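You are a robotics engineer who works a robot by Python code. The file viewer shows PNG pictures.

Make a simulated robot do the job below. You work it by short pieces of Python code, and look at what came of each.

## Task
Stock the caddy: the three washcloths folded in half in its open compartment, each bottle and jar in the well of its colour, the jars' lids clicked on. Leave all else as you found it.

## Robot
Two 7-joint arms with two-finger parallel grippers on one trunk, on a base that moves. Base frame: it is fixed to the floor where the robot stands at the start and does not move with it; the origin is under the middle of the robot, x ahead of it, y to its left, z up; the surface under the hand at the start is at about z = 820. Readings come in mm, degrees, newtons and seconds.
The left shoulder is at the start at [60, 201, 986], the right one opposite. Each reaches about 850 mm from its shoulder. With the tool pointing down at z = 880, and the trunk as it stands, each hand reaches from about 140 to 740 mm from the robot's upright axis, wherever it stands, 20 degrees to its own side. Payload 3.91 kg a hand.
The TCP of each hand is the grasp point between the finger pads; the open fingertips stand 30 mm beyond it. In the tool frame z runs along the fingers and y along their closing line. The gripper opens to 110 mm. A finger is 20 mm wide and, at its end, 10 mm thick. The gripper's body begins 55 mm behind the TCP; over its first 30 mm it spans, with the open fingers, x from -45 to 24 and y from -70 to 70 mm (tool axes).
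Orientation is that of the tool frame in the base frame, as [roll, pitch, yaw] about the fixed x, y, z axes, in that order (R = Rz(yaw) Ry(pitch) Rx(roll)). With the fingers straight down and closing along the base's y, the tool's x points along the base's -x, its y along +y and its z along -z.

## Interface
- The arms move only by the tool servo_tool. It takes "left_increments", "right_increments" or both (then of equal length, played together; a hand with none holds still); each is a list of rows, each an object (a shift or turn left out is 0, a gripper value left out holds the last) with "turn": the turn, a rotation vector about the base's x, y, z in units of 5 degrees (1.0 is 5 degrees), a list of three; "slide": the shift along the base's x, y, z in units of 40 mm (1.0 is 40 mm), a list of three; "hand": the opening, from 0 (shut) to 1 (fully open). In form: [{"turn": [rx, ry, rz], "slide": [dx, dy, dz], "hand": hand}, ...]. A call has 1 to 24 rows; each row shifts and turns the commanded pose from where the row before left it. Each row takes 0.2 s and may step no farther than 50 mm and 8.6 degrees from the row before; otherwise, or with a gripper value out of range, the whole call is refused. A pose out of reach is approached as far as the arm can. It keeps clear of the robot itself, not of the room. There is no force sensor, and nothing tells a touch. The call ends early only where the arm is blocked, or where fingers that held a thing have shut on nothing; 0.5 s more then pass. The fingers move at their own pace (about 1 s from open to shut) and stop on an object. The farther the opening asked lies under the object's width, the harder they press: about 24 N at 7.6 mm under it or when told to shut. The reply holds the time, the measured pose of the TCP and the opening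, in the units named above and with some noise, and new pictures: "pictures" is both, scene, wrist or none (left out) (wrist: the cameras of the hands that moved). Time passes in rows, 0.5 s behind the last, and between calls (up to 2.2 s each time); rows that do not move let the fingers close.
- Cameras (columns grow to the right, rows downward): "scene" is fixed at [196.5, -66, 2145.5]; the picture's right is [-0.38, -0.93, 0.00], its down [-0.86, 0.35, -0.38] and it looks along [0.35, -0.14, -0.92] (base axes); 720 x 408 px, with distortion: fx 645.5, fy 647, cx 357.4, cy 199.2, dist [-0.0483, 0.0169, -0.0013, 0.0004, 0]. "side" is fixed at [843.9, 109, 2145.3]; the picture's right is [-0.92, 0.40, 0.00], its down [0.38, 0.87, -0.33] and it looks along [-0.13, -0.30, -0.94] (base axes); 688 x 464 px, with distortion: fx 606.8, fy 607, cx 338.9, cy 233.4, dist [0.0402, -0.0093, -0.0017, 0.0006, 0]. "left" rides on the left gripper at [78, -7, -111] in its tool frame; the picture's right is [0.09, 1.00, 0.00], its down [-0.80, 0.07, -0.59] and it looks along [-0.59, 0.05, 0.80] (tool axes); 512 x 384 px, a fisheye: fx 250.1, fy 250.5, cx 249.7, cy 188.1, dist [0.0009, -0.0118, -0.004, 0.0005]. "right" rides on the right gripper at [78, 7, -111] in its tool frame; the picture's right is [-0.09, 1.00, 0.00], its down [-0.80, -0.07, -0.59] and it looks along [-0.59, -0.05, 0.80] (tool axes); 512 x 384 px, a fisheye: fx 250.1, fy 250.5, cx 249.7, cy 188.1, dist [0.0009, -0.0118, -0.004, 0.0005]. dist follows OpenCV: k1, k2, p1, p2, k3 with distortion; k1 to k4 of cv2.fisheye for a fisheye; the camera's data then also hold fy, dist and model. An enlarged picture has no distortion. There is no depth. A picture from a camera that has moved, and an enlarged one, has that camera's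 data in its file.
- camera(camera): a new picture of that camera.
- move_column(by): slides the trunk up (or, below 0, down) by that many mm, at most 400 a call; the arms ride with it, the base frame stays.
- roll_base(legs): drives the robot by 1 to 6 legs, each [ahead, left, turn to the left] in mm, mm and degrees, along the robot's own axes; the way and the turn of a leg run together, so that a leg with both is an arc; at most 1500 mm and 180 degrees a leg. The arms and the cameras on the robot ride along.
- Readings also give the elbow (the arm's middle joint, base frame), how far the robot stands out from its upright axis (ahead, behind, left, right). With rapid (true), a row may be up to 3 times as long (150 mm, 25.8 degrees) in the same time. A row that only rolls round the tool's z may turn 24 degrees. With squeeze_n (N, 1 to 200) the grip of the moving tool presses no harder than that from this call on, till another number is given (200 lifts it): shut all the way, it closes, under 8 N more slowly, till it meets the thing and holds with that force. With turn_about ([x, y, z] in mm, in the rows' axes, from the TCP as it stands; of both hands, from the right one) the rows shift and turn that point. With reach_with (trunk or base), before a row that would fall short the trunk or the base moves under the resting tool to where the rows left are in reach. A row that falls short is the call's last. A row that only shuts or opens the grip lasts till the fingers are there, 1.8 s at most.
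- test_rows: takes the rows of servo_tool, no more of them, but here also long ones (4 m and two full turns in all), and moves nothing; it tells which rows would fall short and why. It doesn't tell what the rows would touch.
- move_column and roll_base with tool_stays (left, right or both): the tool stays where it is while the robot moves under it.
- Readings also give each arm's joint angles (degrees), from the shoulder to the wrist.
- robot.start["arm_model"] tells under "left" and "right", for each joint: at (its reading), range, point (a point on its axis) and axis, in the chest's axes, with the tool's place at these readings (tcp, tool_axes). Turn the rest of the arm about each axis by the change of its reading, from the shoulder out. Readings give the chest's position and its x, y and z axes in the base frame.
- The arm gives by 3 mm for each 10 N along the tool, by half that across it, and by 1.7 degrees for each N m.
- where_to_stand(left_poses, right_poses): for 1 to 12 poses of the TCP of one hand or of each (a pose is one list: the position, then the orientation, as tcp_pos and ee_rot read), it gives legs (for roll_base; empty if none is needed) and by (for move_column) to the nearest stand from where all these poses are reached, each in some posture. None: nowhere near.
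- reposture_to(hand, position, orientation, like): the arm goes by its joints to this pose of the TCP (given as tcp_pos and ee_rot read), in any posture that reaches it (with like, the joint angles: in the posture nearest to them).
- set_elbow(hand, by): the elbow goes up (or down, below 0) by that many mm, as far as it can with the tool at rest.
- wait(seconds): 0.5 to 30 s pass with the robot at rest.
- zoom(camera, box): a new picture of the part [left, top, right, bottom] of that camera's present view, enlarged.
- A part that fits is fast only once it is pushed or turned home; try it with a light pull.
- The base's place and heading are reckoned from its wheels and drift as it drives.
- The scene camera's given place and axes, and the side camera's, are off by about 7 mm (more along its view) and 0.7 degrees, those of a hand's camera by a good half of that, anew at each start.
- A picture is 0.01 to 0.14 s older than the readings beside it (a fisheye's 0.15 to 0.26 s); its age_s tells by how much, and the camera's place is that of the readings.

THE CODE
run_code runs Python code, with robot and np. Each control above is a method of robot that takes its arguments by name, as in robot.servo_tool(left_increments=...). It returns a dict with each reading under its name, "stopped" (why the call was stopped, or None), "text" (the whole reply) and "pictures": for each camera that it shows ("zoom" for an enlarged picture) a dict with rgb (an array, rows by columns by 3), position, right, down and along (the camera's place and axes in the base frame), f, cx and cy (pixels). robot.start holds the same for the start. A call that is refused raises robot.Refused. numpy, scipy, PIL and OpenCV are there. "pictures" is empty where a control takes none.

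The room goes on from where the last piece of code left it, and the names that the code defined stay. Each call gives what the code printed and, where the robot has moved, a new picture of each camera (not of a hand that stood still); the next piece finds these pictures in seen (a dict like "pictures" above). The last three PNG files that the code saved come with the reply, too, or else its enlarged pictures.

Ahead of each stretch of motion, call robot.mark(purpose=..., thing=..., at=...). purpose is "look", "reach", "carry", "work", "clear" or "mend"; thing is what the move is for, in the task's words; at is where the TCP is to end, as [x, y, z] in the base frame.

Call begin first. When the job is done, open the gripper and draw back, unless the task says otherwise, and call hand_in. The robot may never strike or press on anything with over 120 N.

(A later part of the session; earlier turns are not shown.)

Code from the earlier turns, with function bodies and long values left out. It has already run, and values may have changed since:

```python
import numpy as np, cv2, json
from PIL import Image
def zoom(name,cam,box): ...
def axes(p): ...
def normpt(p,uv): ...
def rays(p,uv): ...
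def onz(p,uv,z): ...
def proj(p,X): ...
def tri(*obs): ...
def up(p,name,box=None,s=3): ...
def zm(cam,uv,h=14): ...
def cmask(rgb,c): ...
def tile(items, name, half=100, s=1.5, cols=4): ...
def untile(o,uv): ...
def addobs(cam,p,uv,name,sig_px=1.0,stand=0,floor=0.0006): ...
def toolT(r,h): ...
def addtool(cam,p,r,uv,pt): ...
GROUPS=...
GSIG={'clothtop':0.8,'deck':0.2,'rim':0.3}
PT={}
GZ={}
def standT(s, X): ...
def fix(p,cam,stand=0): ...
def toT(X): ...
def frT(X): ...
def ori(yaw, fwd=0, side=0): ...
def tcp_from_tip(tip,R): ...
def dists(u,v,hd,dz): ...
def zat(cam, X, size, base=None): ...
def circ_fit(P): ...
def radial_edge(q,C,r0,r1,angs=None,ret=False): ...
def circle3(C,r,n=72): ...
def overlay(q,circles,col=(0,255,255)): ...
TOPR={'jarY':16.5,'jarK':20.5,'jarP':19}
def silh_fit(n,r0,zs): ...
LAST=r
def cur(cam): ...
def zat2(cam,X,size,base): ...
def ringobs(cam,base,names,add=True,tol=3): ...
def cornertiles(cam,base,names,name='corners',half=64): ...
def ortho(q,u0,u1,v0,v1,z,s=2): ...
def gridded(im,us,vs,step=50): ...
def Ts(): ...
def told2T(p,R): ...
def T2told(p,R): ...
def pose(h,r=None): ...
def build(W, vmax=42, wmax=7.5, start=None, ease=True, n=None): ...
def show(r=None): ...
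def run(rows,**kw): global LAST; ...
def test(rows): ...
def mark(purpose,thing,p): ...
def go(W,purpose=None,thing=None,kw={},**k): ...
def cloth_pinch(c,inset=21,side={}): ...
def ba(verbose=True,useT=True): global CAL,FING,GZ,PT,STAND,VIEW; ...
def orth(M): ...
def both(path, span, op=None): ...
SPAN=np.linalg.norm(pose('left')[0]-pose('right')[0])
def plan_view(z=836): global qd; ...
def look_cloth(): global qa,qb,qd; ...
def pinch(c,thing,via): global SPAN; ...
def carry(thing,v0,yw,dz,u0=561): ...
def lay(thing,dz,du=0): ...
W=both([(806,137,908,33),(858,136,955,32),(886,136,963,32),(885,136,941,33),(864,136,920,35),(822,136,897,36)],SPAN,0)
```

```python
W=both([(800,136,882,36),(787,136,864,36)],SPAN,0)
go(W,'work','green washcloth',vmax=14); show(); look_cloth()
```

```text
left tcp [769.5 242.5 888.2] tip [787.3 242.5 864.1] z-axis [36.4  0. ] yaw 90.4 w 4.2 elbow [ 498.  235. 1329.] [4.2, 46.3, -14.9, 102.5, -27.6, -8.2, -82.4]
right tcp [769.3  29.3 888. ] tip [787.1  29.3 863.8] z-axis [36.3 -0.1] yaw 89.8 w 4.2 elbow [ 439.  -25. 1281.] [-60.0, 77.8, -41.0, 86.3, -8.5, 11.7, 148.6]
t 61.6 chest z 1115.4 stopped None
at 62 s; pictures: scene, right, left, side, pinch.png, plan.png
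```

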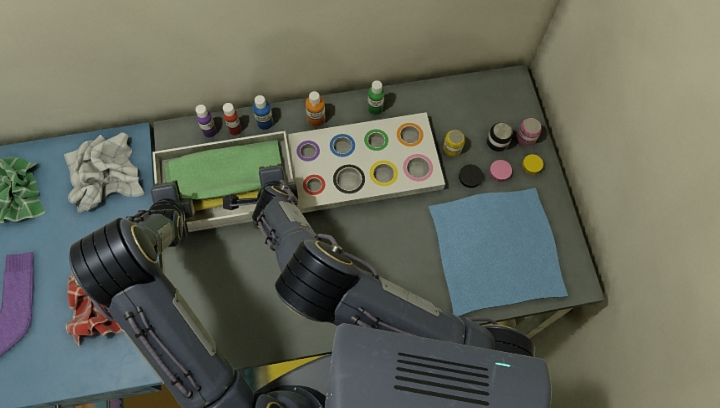

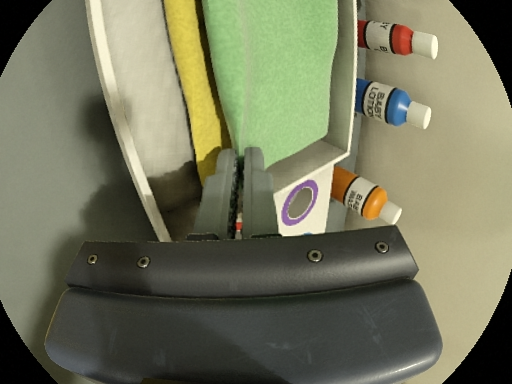

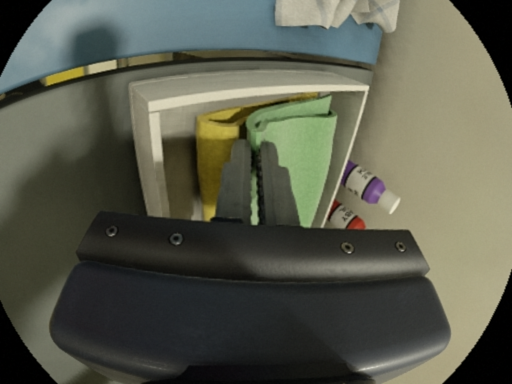

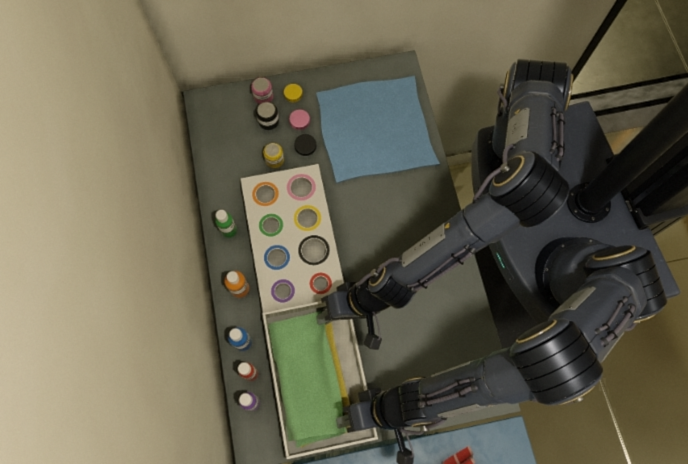

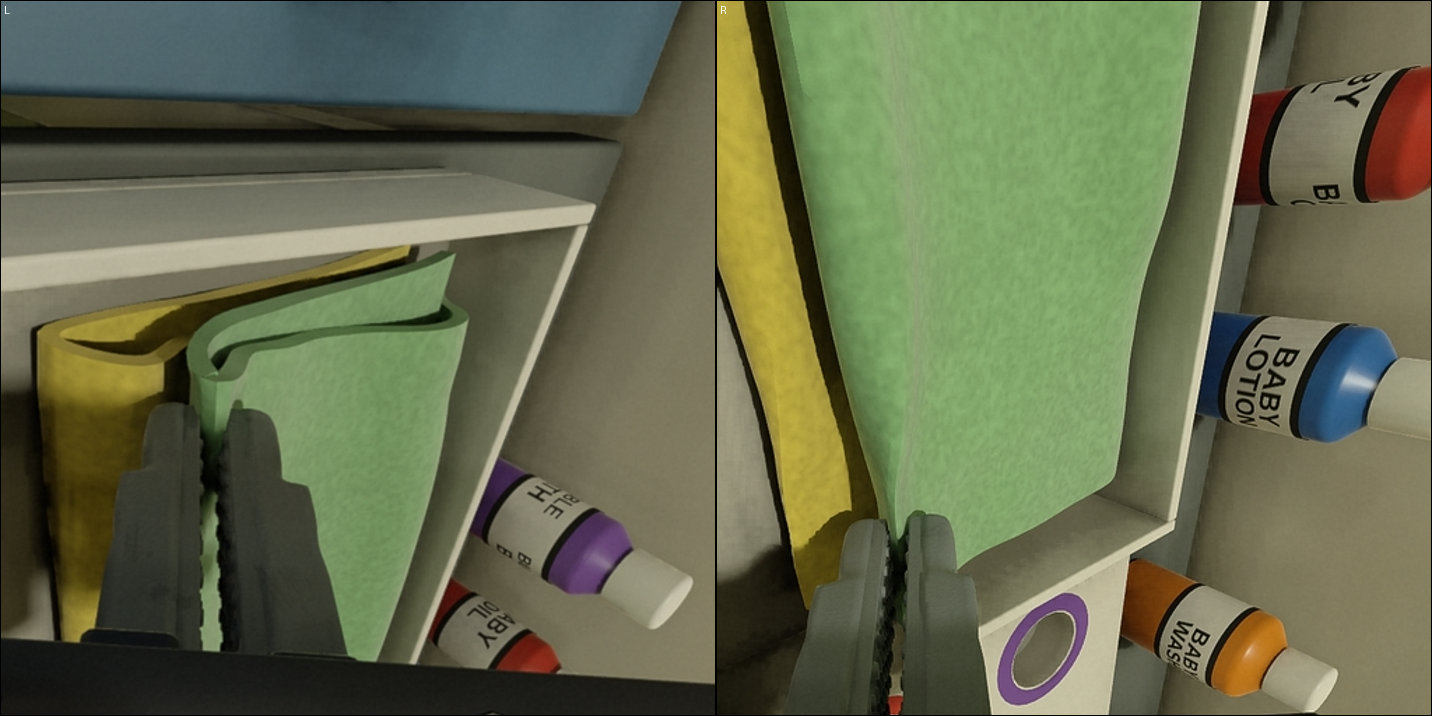

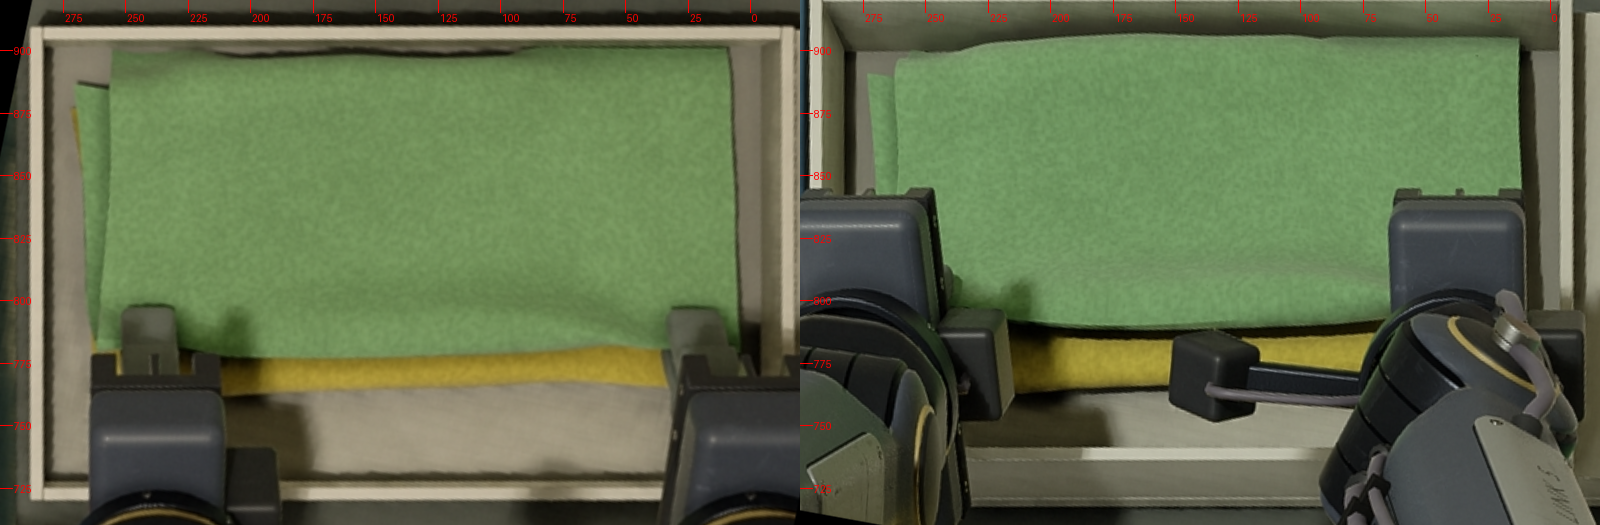

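```python
def release(thing,u,z):
    W=both([(u,136,z,36,0)],SPAN); rows,_=build(W)
    for h in rows: rows[h]+=[{'hand':24/110}]
    mark('clear',thing,W['right'][-1][0]); run(rows)
    W=both([(u-13,136,z+23,32,28),(u-36,122,z+68,22,36)],SPAN)
    go(W,'clear',thing,vmax=24)
release('green washcloth',786,861); show(); look_cloth()
```

```text
left tcp [738.9 229.1 957. ] tip [750.2 228.9 929.2] z-axis [22.1 -0.3] yaw 89.8 w 36.1 elbow [ 445.  240. 1374.] [2.8, 34.5, -7.9, 101.1, -25.0, 21.4, -85.2]
right tcp [739.3  14.7 956.8] tip [750.5  14.8 928.9] z-axis [21.8  0. ] yaw 89.8 w 36.1 elbow [ 460. -109. 1353.] [-52.0, 60.2, -28.1, 86.5, -11.1, 31.8, 138.0]
t 64.1 chest z 1115.6 stopped None
at 64 s; pictures: scene, right, left, side, pinch.png, plan.png
```

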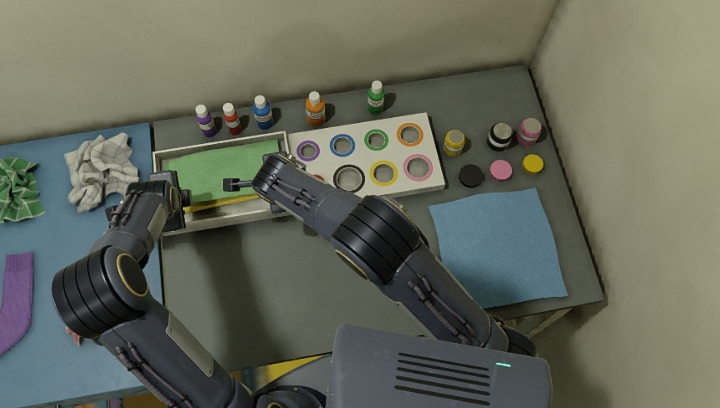

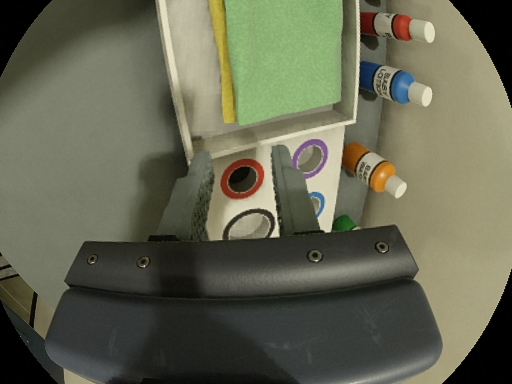

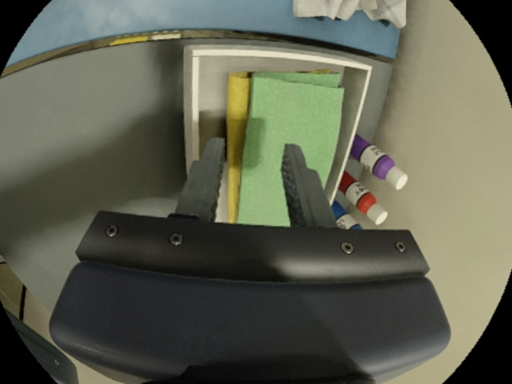

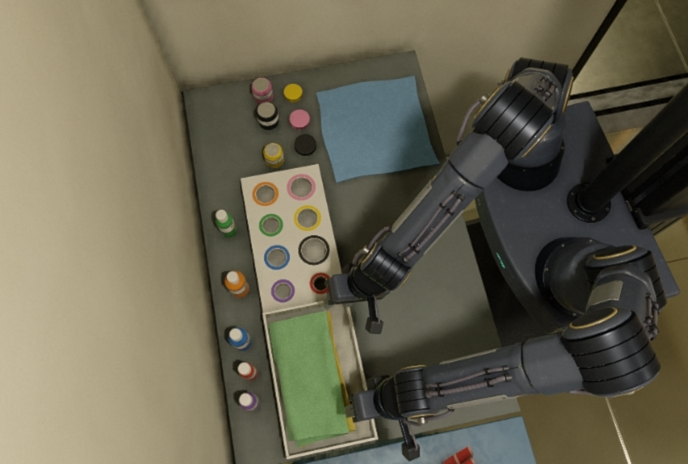

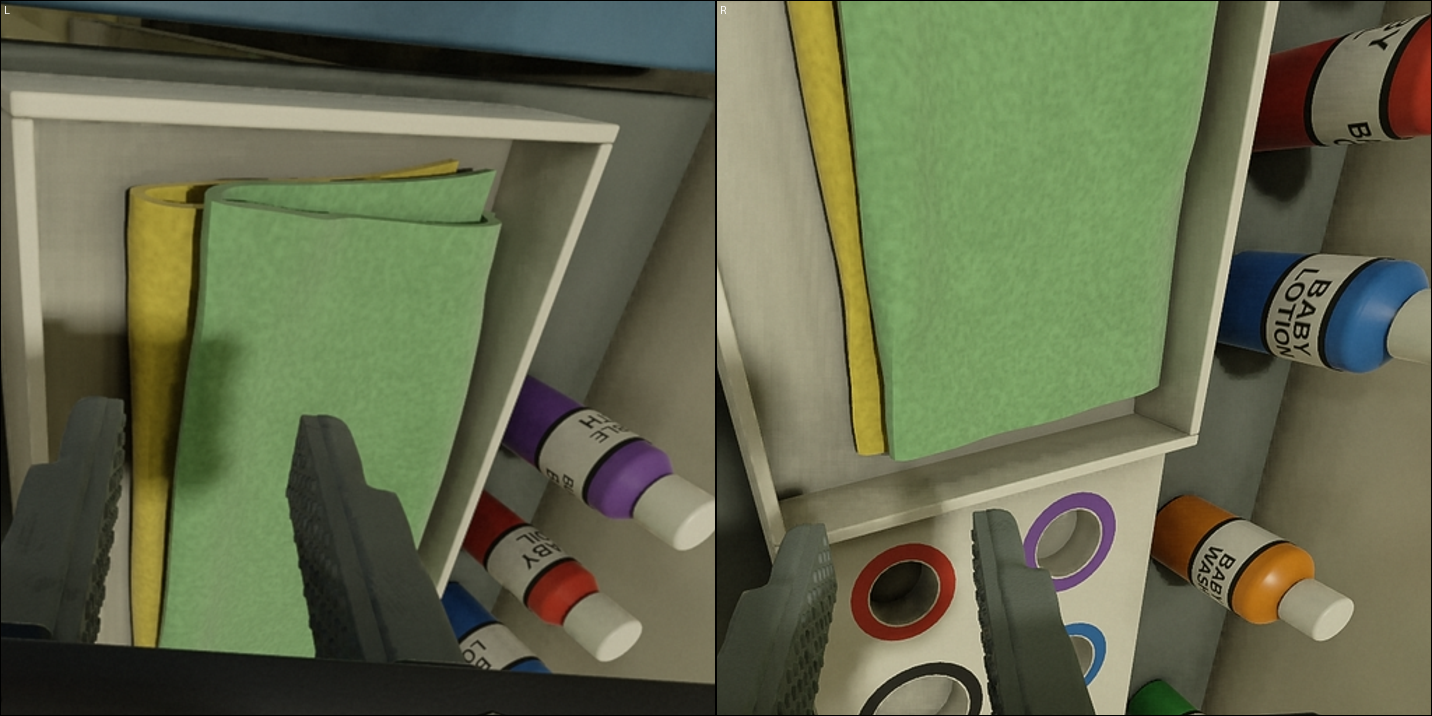

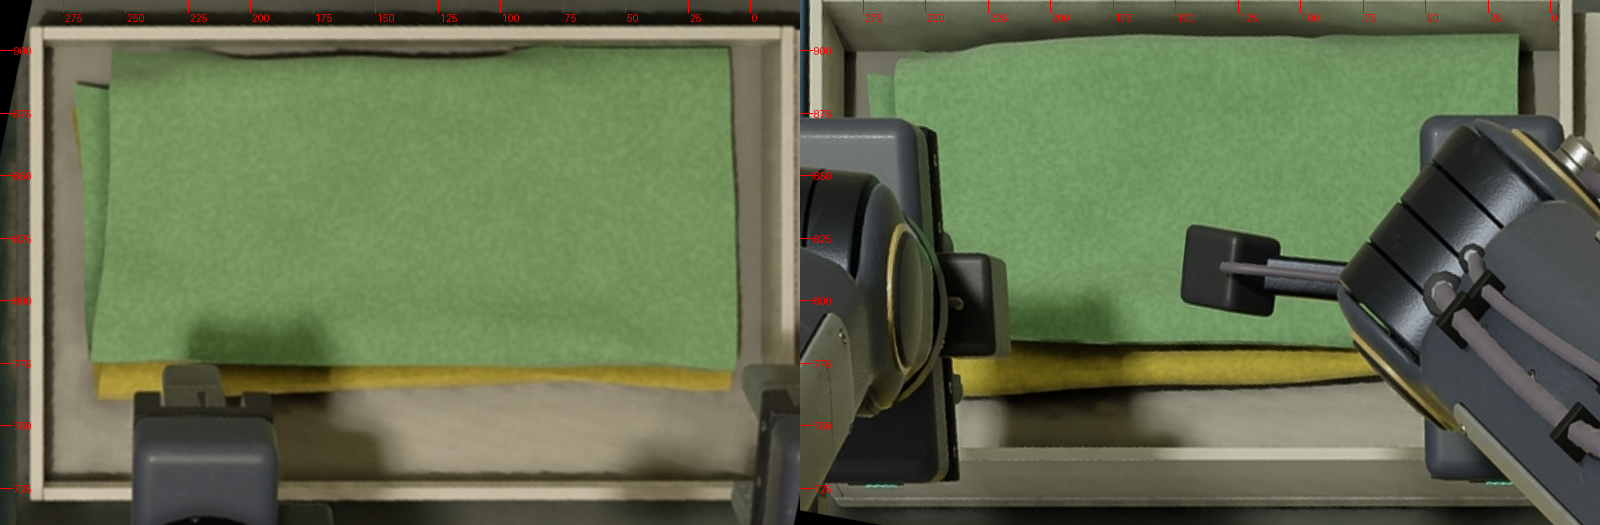

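```python
pl,pr,yw=cloth_pinch('cB'); pl=pl+np.array([11,0,0]); pr=pr+np.array([1,0,0]); print(pl,pr,yw)
W=both([(650,-80,925,10,50),(575,-375,880,0,50)],214)
go(W,'reach','blue washcloth'); show(); print(LAST['stands out'])
```

```text
[ 572.6 -314.3  825.9] [ 563.1 -528.   826. ] 90.12399236578969
left tcp [ 575.1 -268.7  910.1] tip [ 575.2 -268.6  880.1] z-axis [0.2 0.2] yaw 90.0 w 50.1 elbow [ 452.  -68. 1322.] [-56.0, 68.3, -3.4, 80.1, -11.6, 48.6, -30.9]
right tcp [ 574.7 -482.1  909.3] tip [ 574.7 -482.   879.3] z-axis [0.1 0.2] yaw 89.9 w 50.1 elbow [ 436. -418. 1389.] [18.3, 24.7, -23.8, 116.0, -11.7, 28.8, 64.9]
t 68.1 chest z 1115.5 stopped None
[400.0, 290.0, 300.0, 480.0]
at 68 s; pictures: scene, right, left, side
```

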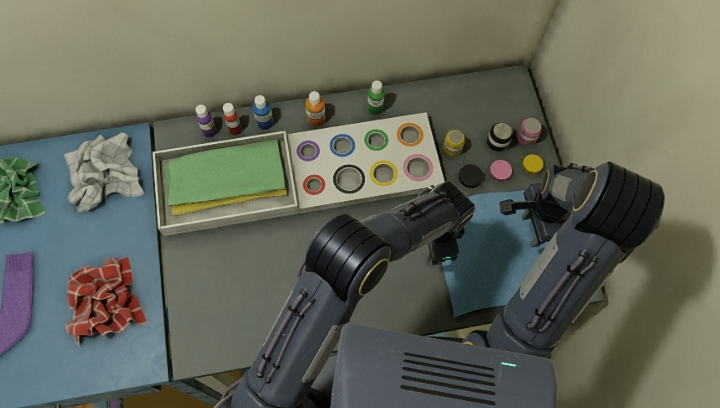

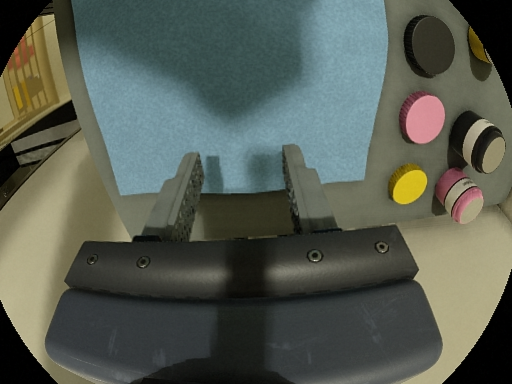

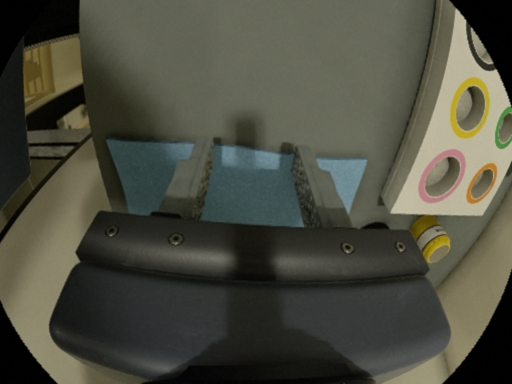

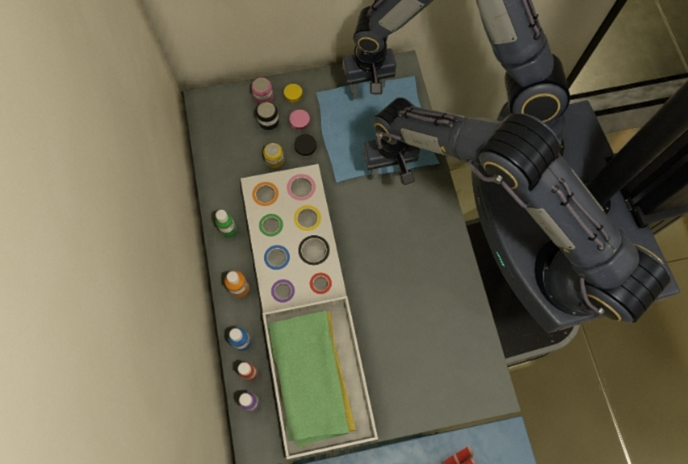

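```python
L3,R3=seen['left'],seen['right']
it=ringobs('left',L3,['yellow','pink','orange'])
def jarobs(cam,base,names,add=True):
    out=[]
    for n in names:
        p=zat2(cam,PT[n],TOPR[n]+12,base); q=fix(p,cam,1)
        x,e=radial_edge(q,PT[n],TOPR[n]-2.5,TOPR[n]+2.5); x,e=radial_edge(q,np.r_[x[:2],PT[n][2]],x[2]-1.2,x[2]+.8)
        x,e=radial_edge(q,np.r_[x[:2],PT[n][2]],x[2]-.8,x[2]+.6)
        with np.printoptions(precision=2): print(cam,n,toT(np.r_[x[:2]-PT[n][:2],0])[:2],round(x[2],2),round(e,2))
        C=np.r_[x[:2],PT[n][2]]
        if add and e<0.15: addobs(cam,p,proj(q,C),n,0.7,stand=1,floor=0.001)
        out.append((cam+n,overlay(q,[(C,x[2])]),None))
    return out
it+=jarobs('right',R3,['jarK','jarP'])
_=tile(it,'rings',half=256,s=.6,cols=5)
i1,p1=cornertiles('left',L3,['cB_NL','cB_FL']); i2,p2=cornertiles('right',R3,['cB_NR','cB_FR'])
org=tile(i1+i2,'corners',half=64,s=2); PS=p1+p2
```

```text
left yellow [2.05 2.42] 0.07 0.09 90
left pink [2.03 1.73] 0.21 0.05 90
left orange [2.49 1.87] 0.09 0.07 90
right jarK [-1.47  1.2 ] 20.31 0.05
right jarP [-1.57  1.39] 18.94 0.12
at 68 s; pictures: rings.png, corners.png
```

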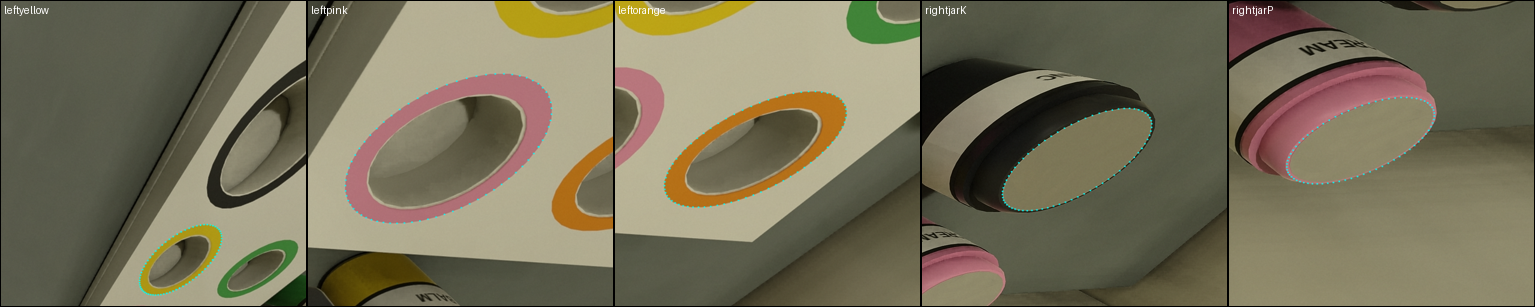

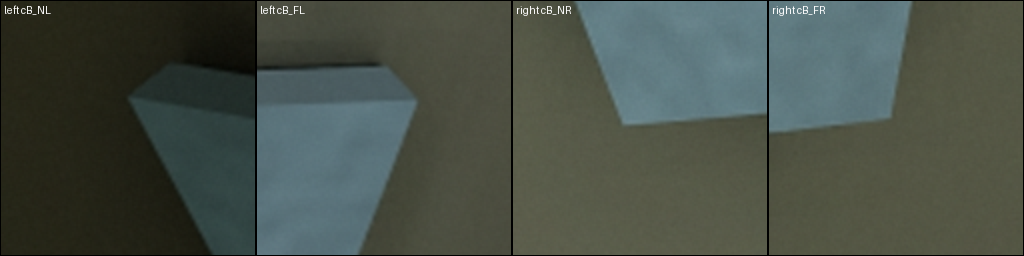

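```python
for (cam,p,n),o,uv in zip(PS,org,[(127,98),(417,99),(623,125),(890,118)]): addobs(cam,p,untile(o,uv),n,1.0,stand=1,floor=0.001)
GROUPS['jartop']=['jarY','jarK','jarP']; GSIG['jartop']=0.2; GZ['jartop']=874.5
ba()
pl,pr,yw=cloth_pinch('cB'); pl=pl+np.array([10.5,0,0]); pr=pr+np.array([0.5,0,0]); print(pl,pr,yw); Rw=ori(yw); ZP=GZ['clothtop']-3+30-0.5
W={h:[((*p[:2],ZP+20),Rw,50),((*p[:2],ZP),Rw,50)] for h,p in(('left',pl),('right',pr))}
rows,_=build(W,vmax=[28,12]); t=test(rows); print(t); assert t=='every row is in reach'
for h in rows: rows[h]+=[{'hand':50/110},{'hand':0.0}]
mark('reach','blue washcloth',(*pr[:2],ZP)); run(rows); show()
SPAN=np.linalg.norm(pose('left')[0]-pose('right')[0]); print(SPAN)
a=robot.zoom(camera='left',box=[80,70,430,230])['pictures']['zoom']; b=robot.zoom(camera='right',box=[80,70,430,230])['pictures']['zoom']
_=tile([('L',a,None),('R',b,None)],'pinch',half=256,s=1.5,cols=2); qa,qb=fix(a,'left',1),fix(b,'right',1)
```

```text
cost 29.2 fing [-0.2   0.96 -0.08  0.17]
scene [-0.28  0.75 -7.79 -0.23  0.97  0.05] [2.8  3.43 1.69 0.14 0.12 0.08]
side [-1.84 -2.14 -0.87 -0.07  0.2  -0.06] [2.83 2.36 1.69 0.09 0.11 0.09]
left [-2.12  0.78  1.41 -0.02 -0.24 -0.05] [0.28 0.47 1.09 0.14 0.08 0.06]
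right [ 5.16 -3.95  2.52  0.04 -0.03 -0.02] [0.26 0.45 1.05 0.12 0.08 0.06]
{'clothtop': (825.7, 1.0), 'deck': (851.8, 1.1), 'rim': (868.1, 1.7), 'jartop': (873.9, 1.2)} [-0.76 -0.67  0.04]
  left [ 393.   71. 1120.] [-0.24 -0.03  0.11  0.    0.02 -0.01]
  right [ 306. -351. 1131.] [ 0.24  0.05  0.09 -0.03 -0.03 -0.01]
  left [ 617.  -68. 1250.] [-0.12  0.08  0.06  0.04  0.01  0.  ]
  right [ 474. -474. 1261.] [ 0.01  0.26 -0.08 -0.02 -0.    0.04]
  right [ 570.  113. 1000.] [ 0.12  0.83 -0.17  0.07  0.    0.02]
  left [552. 327. 999.] [ 0.15 -0.28  0.19 -0.03 -0.02 -0.01]
  left [ 568. -190. 1022.] [-0.51 -0.94 -0.25 -0.05  0.07 -0.04]
  right [ 581. -404. 1021.] [ 0.31 -0.02  0.02 -0.01 -0.06  0.01]
[('side', 'comp_FL', 0.8, 0.9), ('side', 'bGreen', 0.8, 0.9), ('scene', 'comp_FL', 0.7, 0.9), ('side', 'bRed', 0.7, 0.8), ('scene', 'bGreen', 0.6, 0.8), ('side', 'bBlue', 0.6, 0.7)]
[ 572.2 -314.1  825.6] [ 562.6 -527.6  825.7] 90.11296102475552
every row is in reach
left tcp [ 574.2 -314.7  854.1] tip [ 574.2 -314.8  824.1] z-axis [ 0.  -0.2] yaw 90.3 w 4.5 elbow [ 457. -110. 1268.] [-57.9, 80.0, -3.6, 69.0, -9.7, 48.0, -29.6]
right tcp [ 562.9 -526.6  854.1] tip [ 562.9 -526.7  824.1] z-axis [-0.1 -0.2] yaw 90.0 w 6.4 elbow [ 464. -455. 1349.] [30.6, 33.3, -20.2, 111.3, -7.8, 22.3, 54.9]
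t 74.4 chest z 1115.6 stopped None
212.1792167013537
at 74 s; pictures: scene, right, left, side, pinch.png
```

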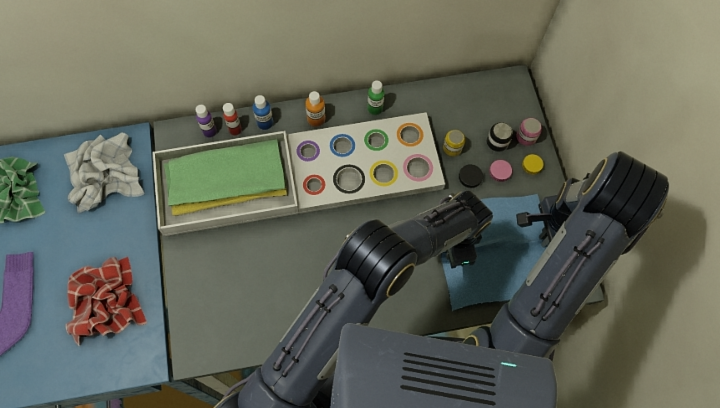

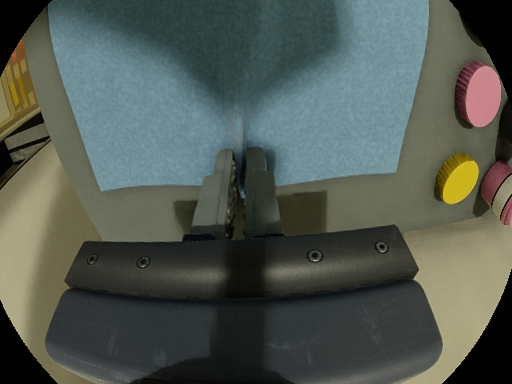

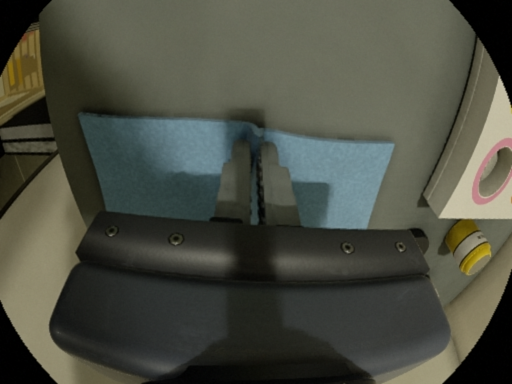

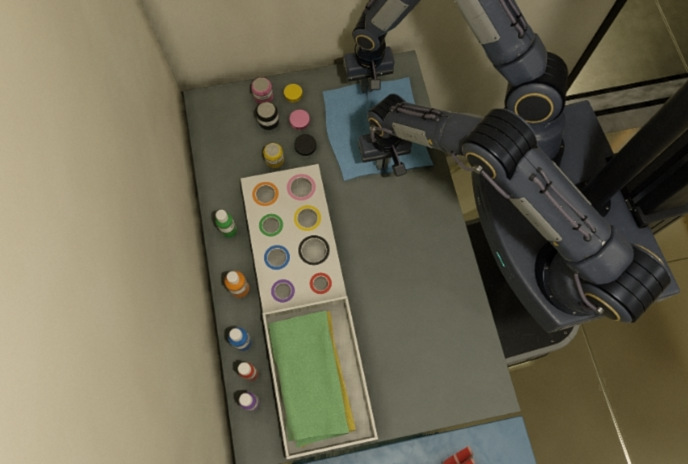

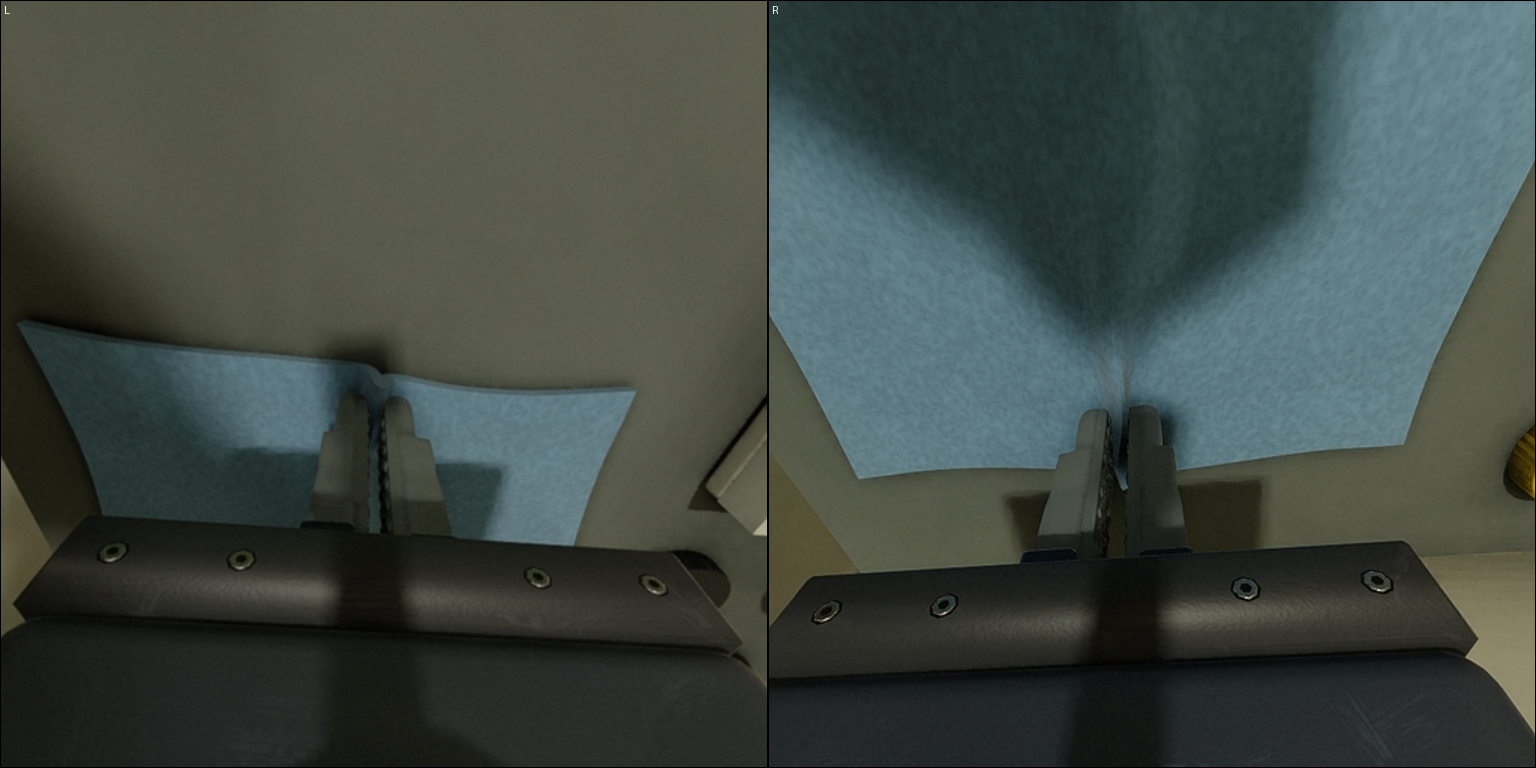

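```python
print(toT(onz(qa,np.array([(17,323),(636,391)])/1.5,825.7)),toT(onz(qb,np.array([(860-768,479),(1404-768,444)])/1.5,825.7)))
a=robot.zoom(camera='left',box=[205,100,305,200])['pictures']['zoom']; b=robot.zoom(camera='right',box=[190,110,290,210])['pictures']['zoom']
_=tile([('L',a,None),('R',b,None)],'pinch',half=256,s=1,cols=2)
```

```text
[[ 451.9 -289.3  825.7]
 [ 669.6 -293.4  825.7]] [[ 450.7 -540.2  825.7]
 [ 672.5 -542.1  825.7]]
at 74 s; pictures: pinch.png
```

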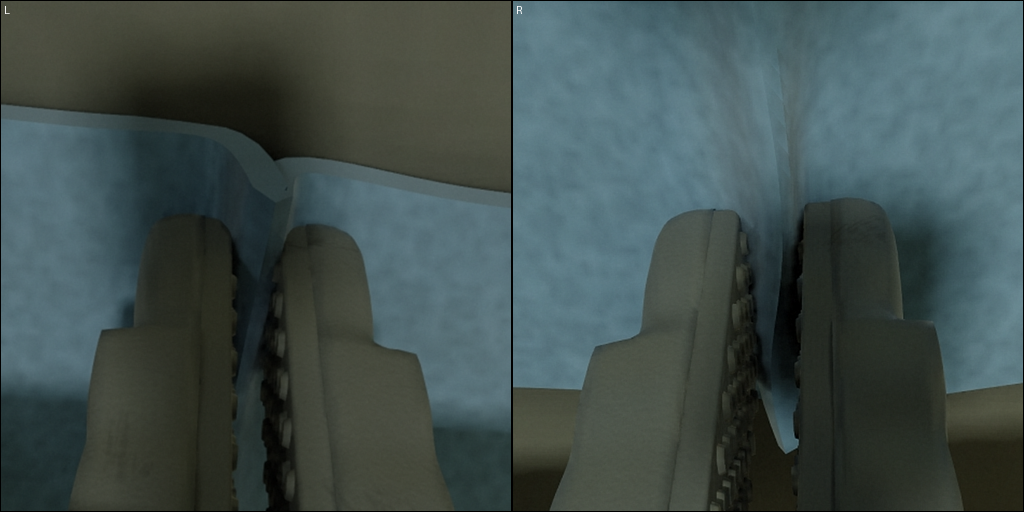

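```python
def wp(u,v,z,f,y):
    R=ori(90,f); d=np.array([np.cos(np.radians(y)),np.sin(np.radians(y)),0])*SPAN/2; c=np.array([u,v,z])
    return (tcp_from_tip(c+d,R),R,0),(tcp_from_tip(c-d,R),R,0)
P=[wp(568,-419,905,0,87),wp(578,-365,982,2,88),wp(615,-120,1018,6,90),wp(700,70,1022,14,90),wp(810,138,1018,24,90),wp(878,138,986,28,90)]
go({'left':[p[0] for p in P],'right':[p[1] for p in P]},'carry','blue washcloth',vmax=[28,34,44,42,32,20]); show()
a=robot.zoom(camera='left',box=[130,50,310,230])['pictures']['zoom']; b=robot.zoom(camera='right',box=[120,20,320,220])['pictures']['zoom']
_=tile([('L',a,None),('R',b,None)],'pinch',half=256,s=1.3,cols=2)
c=robot.zoom(camera='scene',box=[145,110,305,200])['pictures']['zoom']; Image.fromarray(c['rgb']).save('sc.png')
```

```text
left tcp [ 862.4  245.5 1009.9] tip [876.3 245.5 983.3] z-axis [27.5  0. ] yaw 89.7 w 4.2 elbow [ 492.  222. 1343.] [0.2, 44.4, -10.1, 72.7, -10.9, 34.0, -97.6]
right tcp [ 863.7   31.8 1010.4] tip [877.6  31.7 983.8] z-axis [27.6 -0.1] yaw 90.2 w 4.5 elbow [ 547. -162. 1304.] [-31.0, 65.1, -2.3, 56.5, -39.9, 50.3, 143.3]
t 81.1 chest z 1115.7 stopped None
at 82 s; pictures: scene, right, left, side, pinch.png, sc.png
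```

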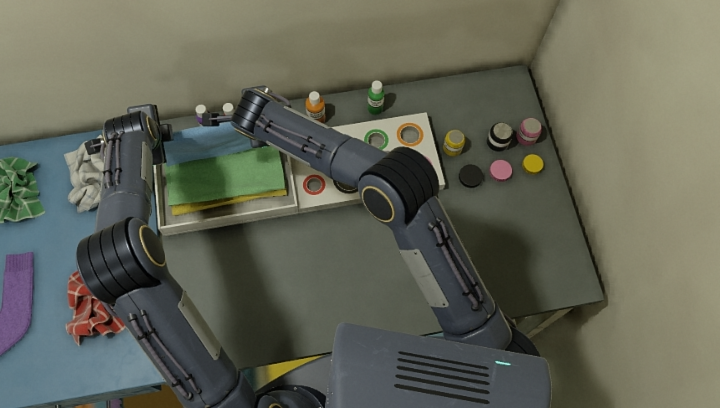

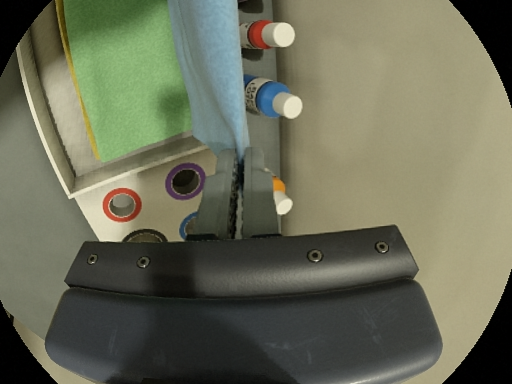

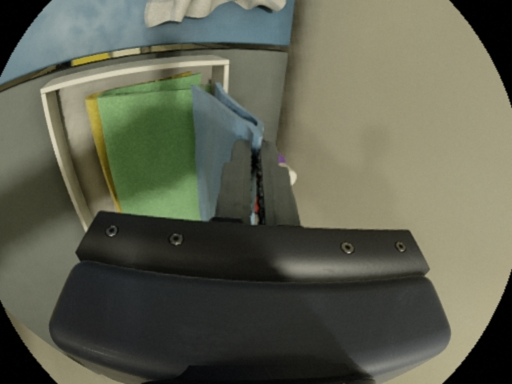

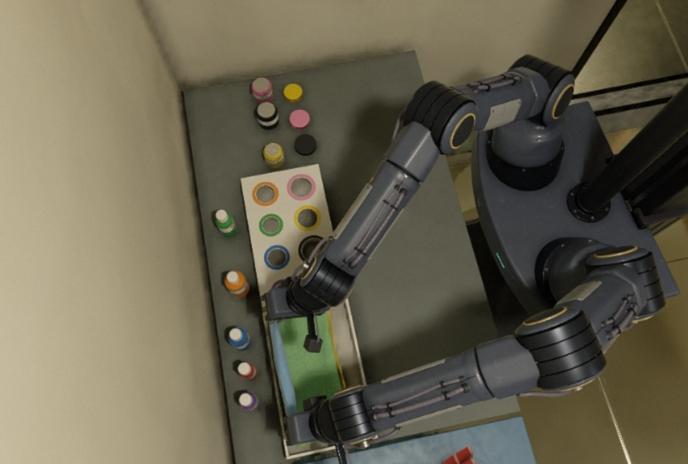

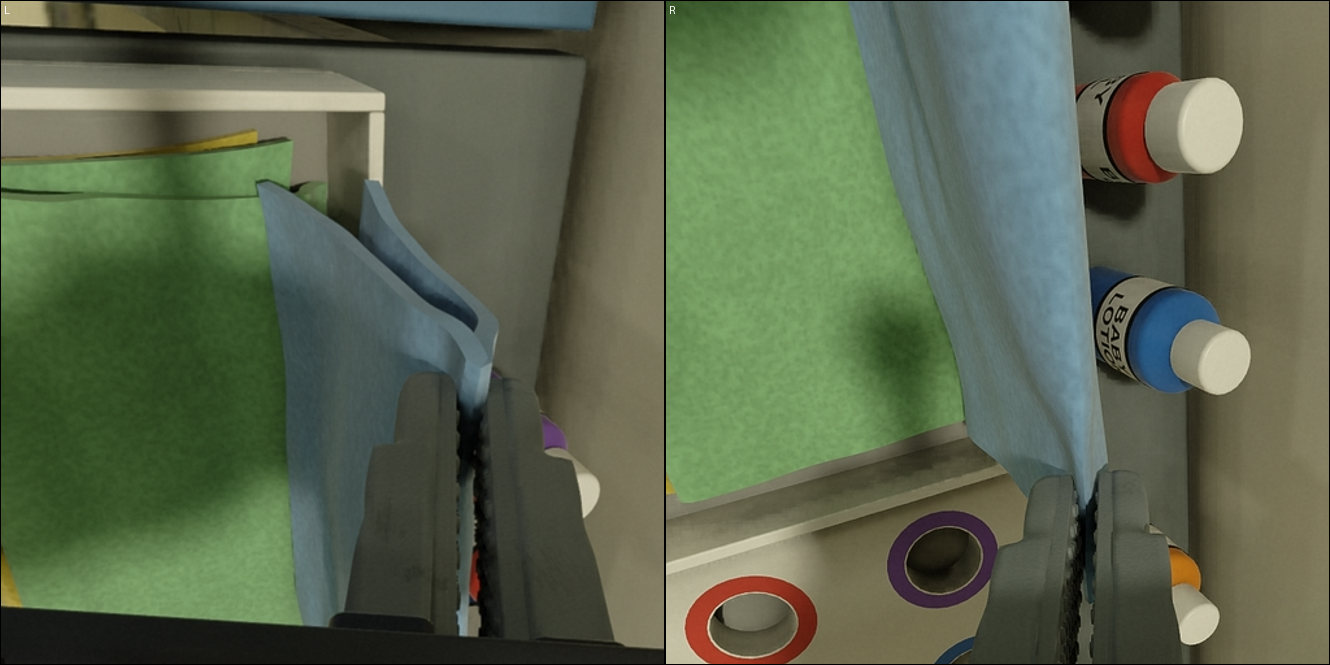

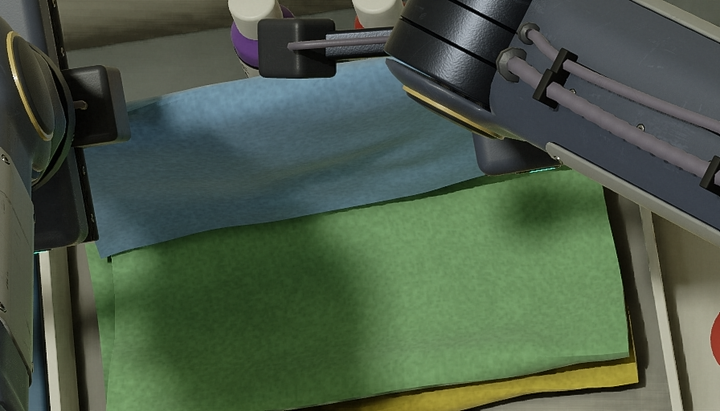

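```python
W=both([(874,138,968,30),(863,138,944,33),(846,138,926,35),(806,138,903,36),(787,138,887,36)],SPAN,0)
go(W,'work','blue washcloth',vmax=15); show(); look_cloth()
```

```text
left tcp [769.3 243.7 911.7] tip [786.9 243.7 887.4] z-axis [36. -0.] yaw 90.2 w 4.2 elbow [ 479.  246. 1342.] [6.1, 42.4, -10.9, 102.9, -13.3, -3.7, -98.6]
right tcp [769.2  31.7 911.5] tip [786.9  31.7 887.3] z-axis [36.2  0.1] yaw 90.1 w 4.5 elbow [ 449.  -50. 1306.] [-57.3, 72.2, -35.2, 86.6, -28.9, 15.5, 163.3]
t 85.6 chest z 1115.8 stopped None
at 86 s; pictures: scene, right, left, side, pinch.png, plan.png
```

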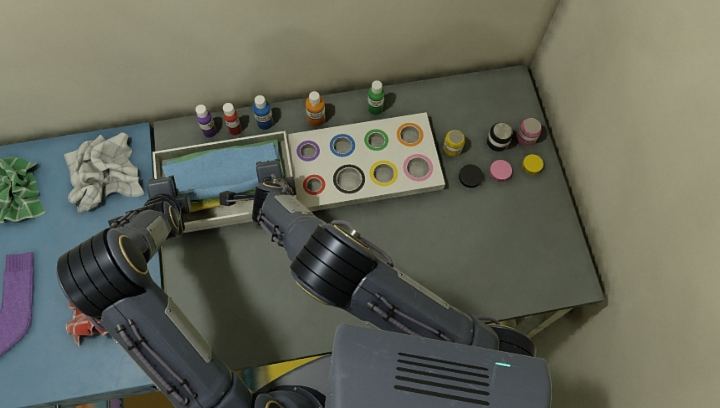

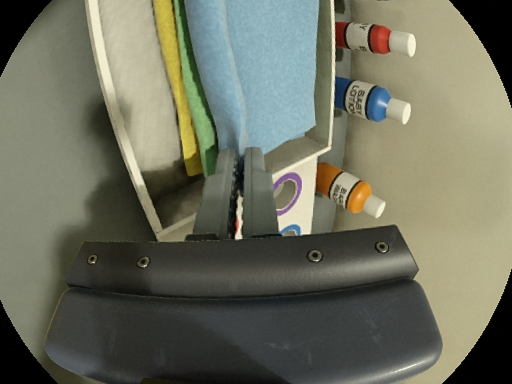

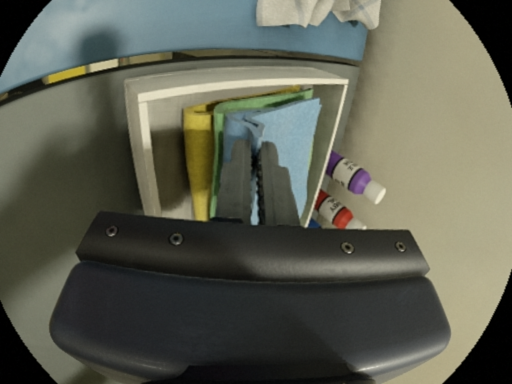

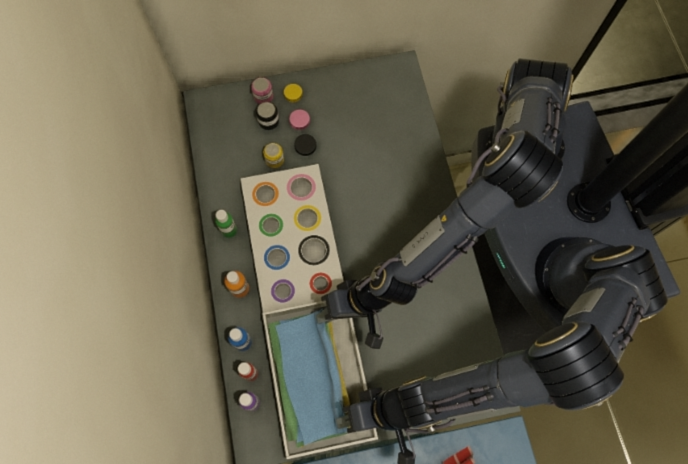

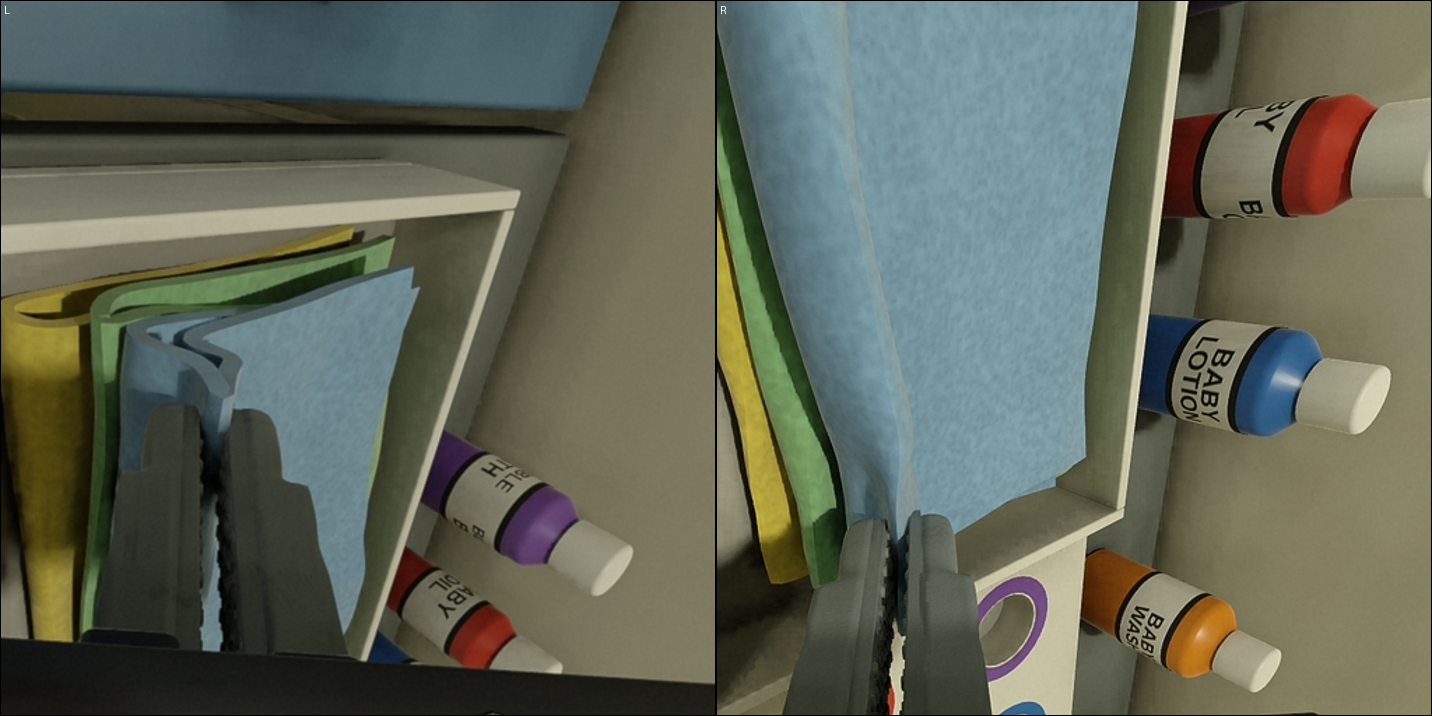

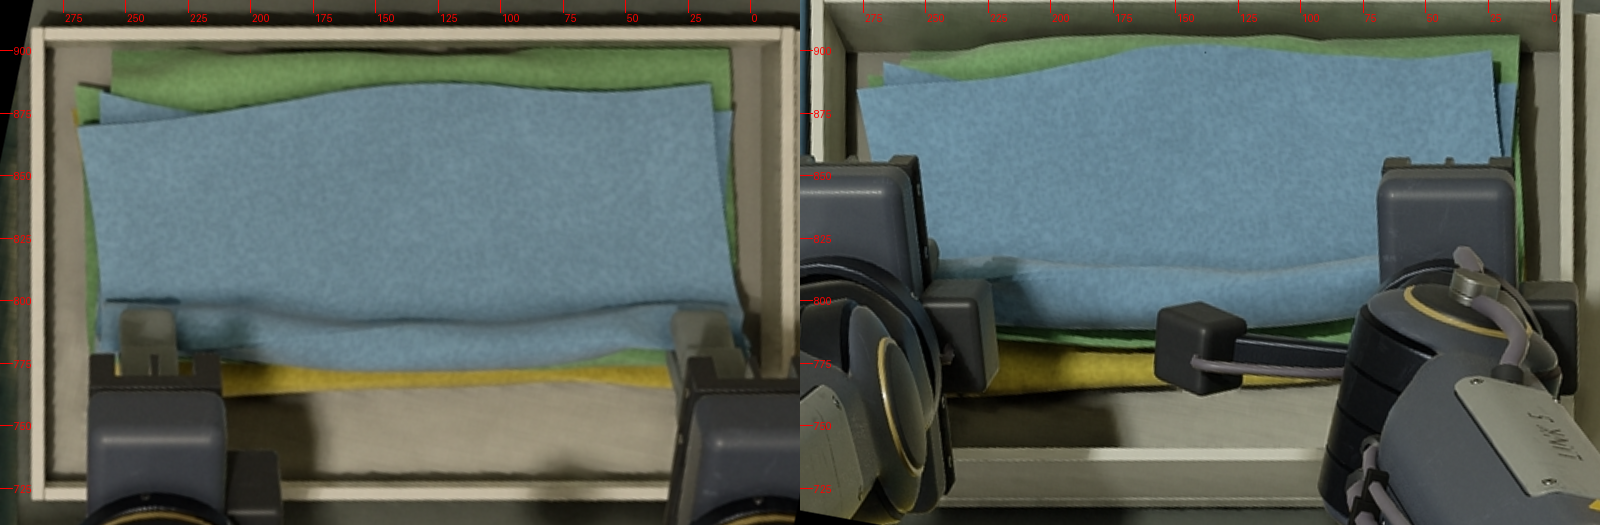

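```python
W=both([(768,138,876,33)],SPAN,0); rows,_=build(W,vmax=12); print(test(rows))
mark('work','blue washcloth',W['right'][-1][0]); run(rows)
mark('clear','blue washcloth',W['right'][-1][0]); run({h:[{'hand':24/110}] for h in rows})
W=both([(756,138,898,29,28),(738,128,945,20,40)],SPAN)
go(W,'clear','blue washcloth',vmax=24); show(); look_cloth()
```

```text
every row is in reach
left tcp [727.5 233.6 973.8] tip [737.9 233.6 945.6] z-axis [20.1  0.1] yaw 89.7 w 41.2 elbow [ 435.  221. 1388.] [-3.8, 32.2, -16.2, 101.4, -13.8, 24.8, -95.1]
right tcp [727.5  21.5 973.7] tip [737.8  21.5 945.5] z-axis [20.   0.1] yaw 89.9 w 40.6 elbow [ 461. -126. 1364.] [-50.4, 57.0, -23.0, 86.2, -16.5, 36.4, 141.9]
t 89.0 chest z 1115.5 stopped None
at 89 s; pictures: scene, right, left, side, pinch.png, plan.png
```

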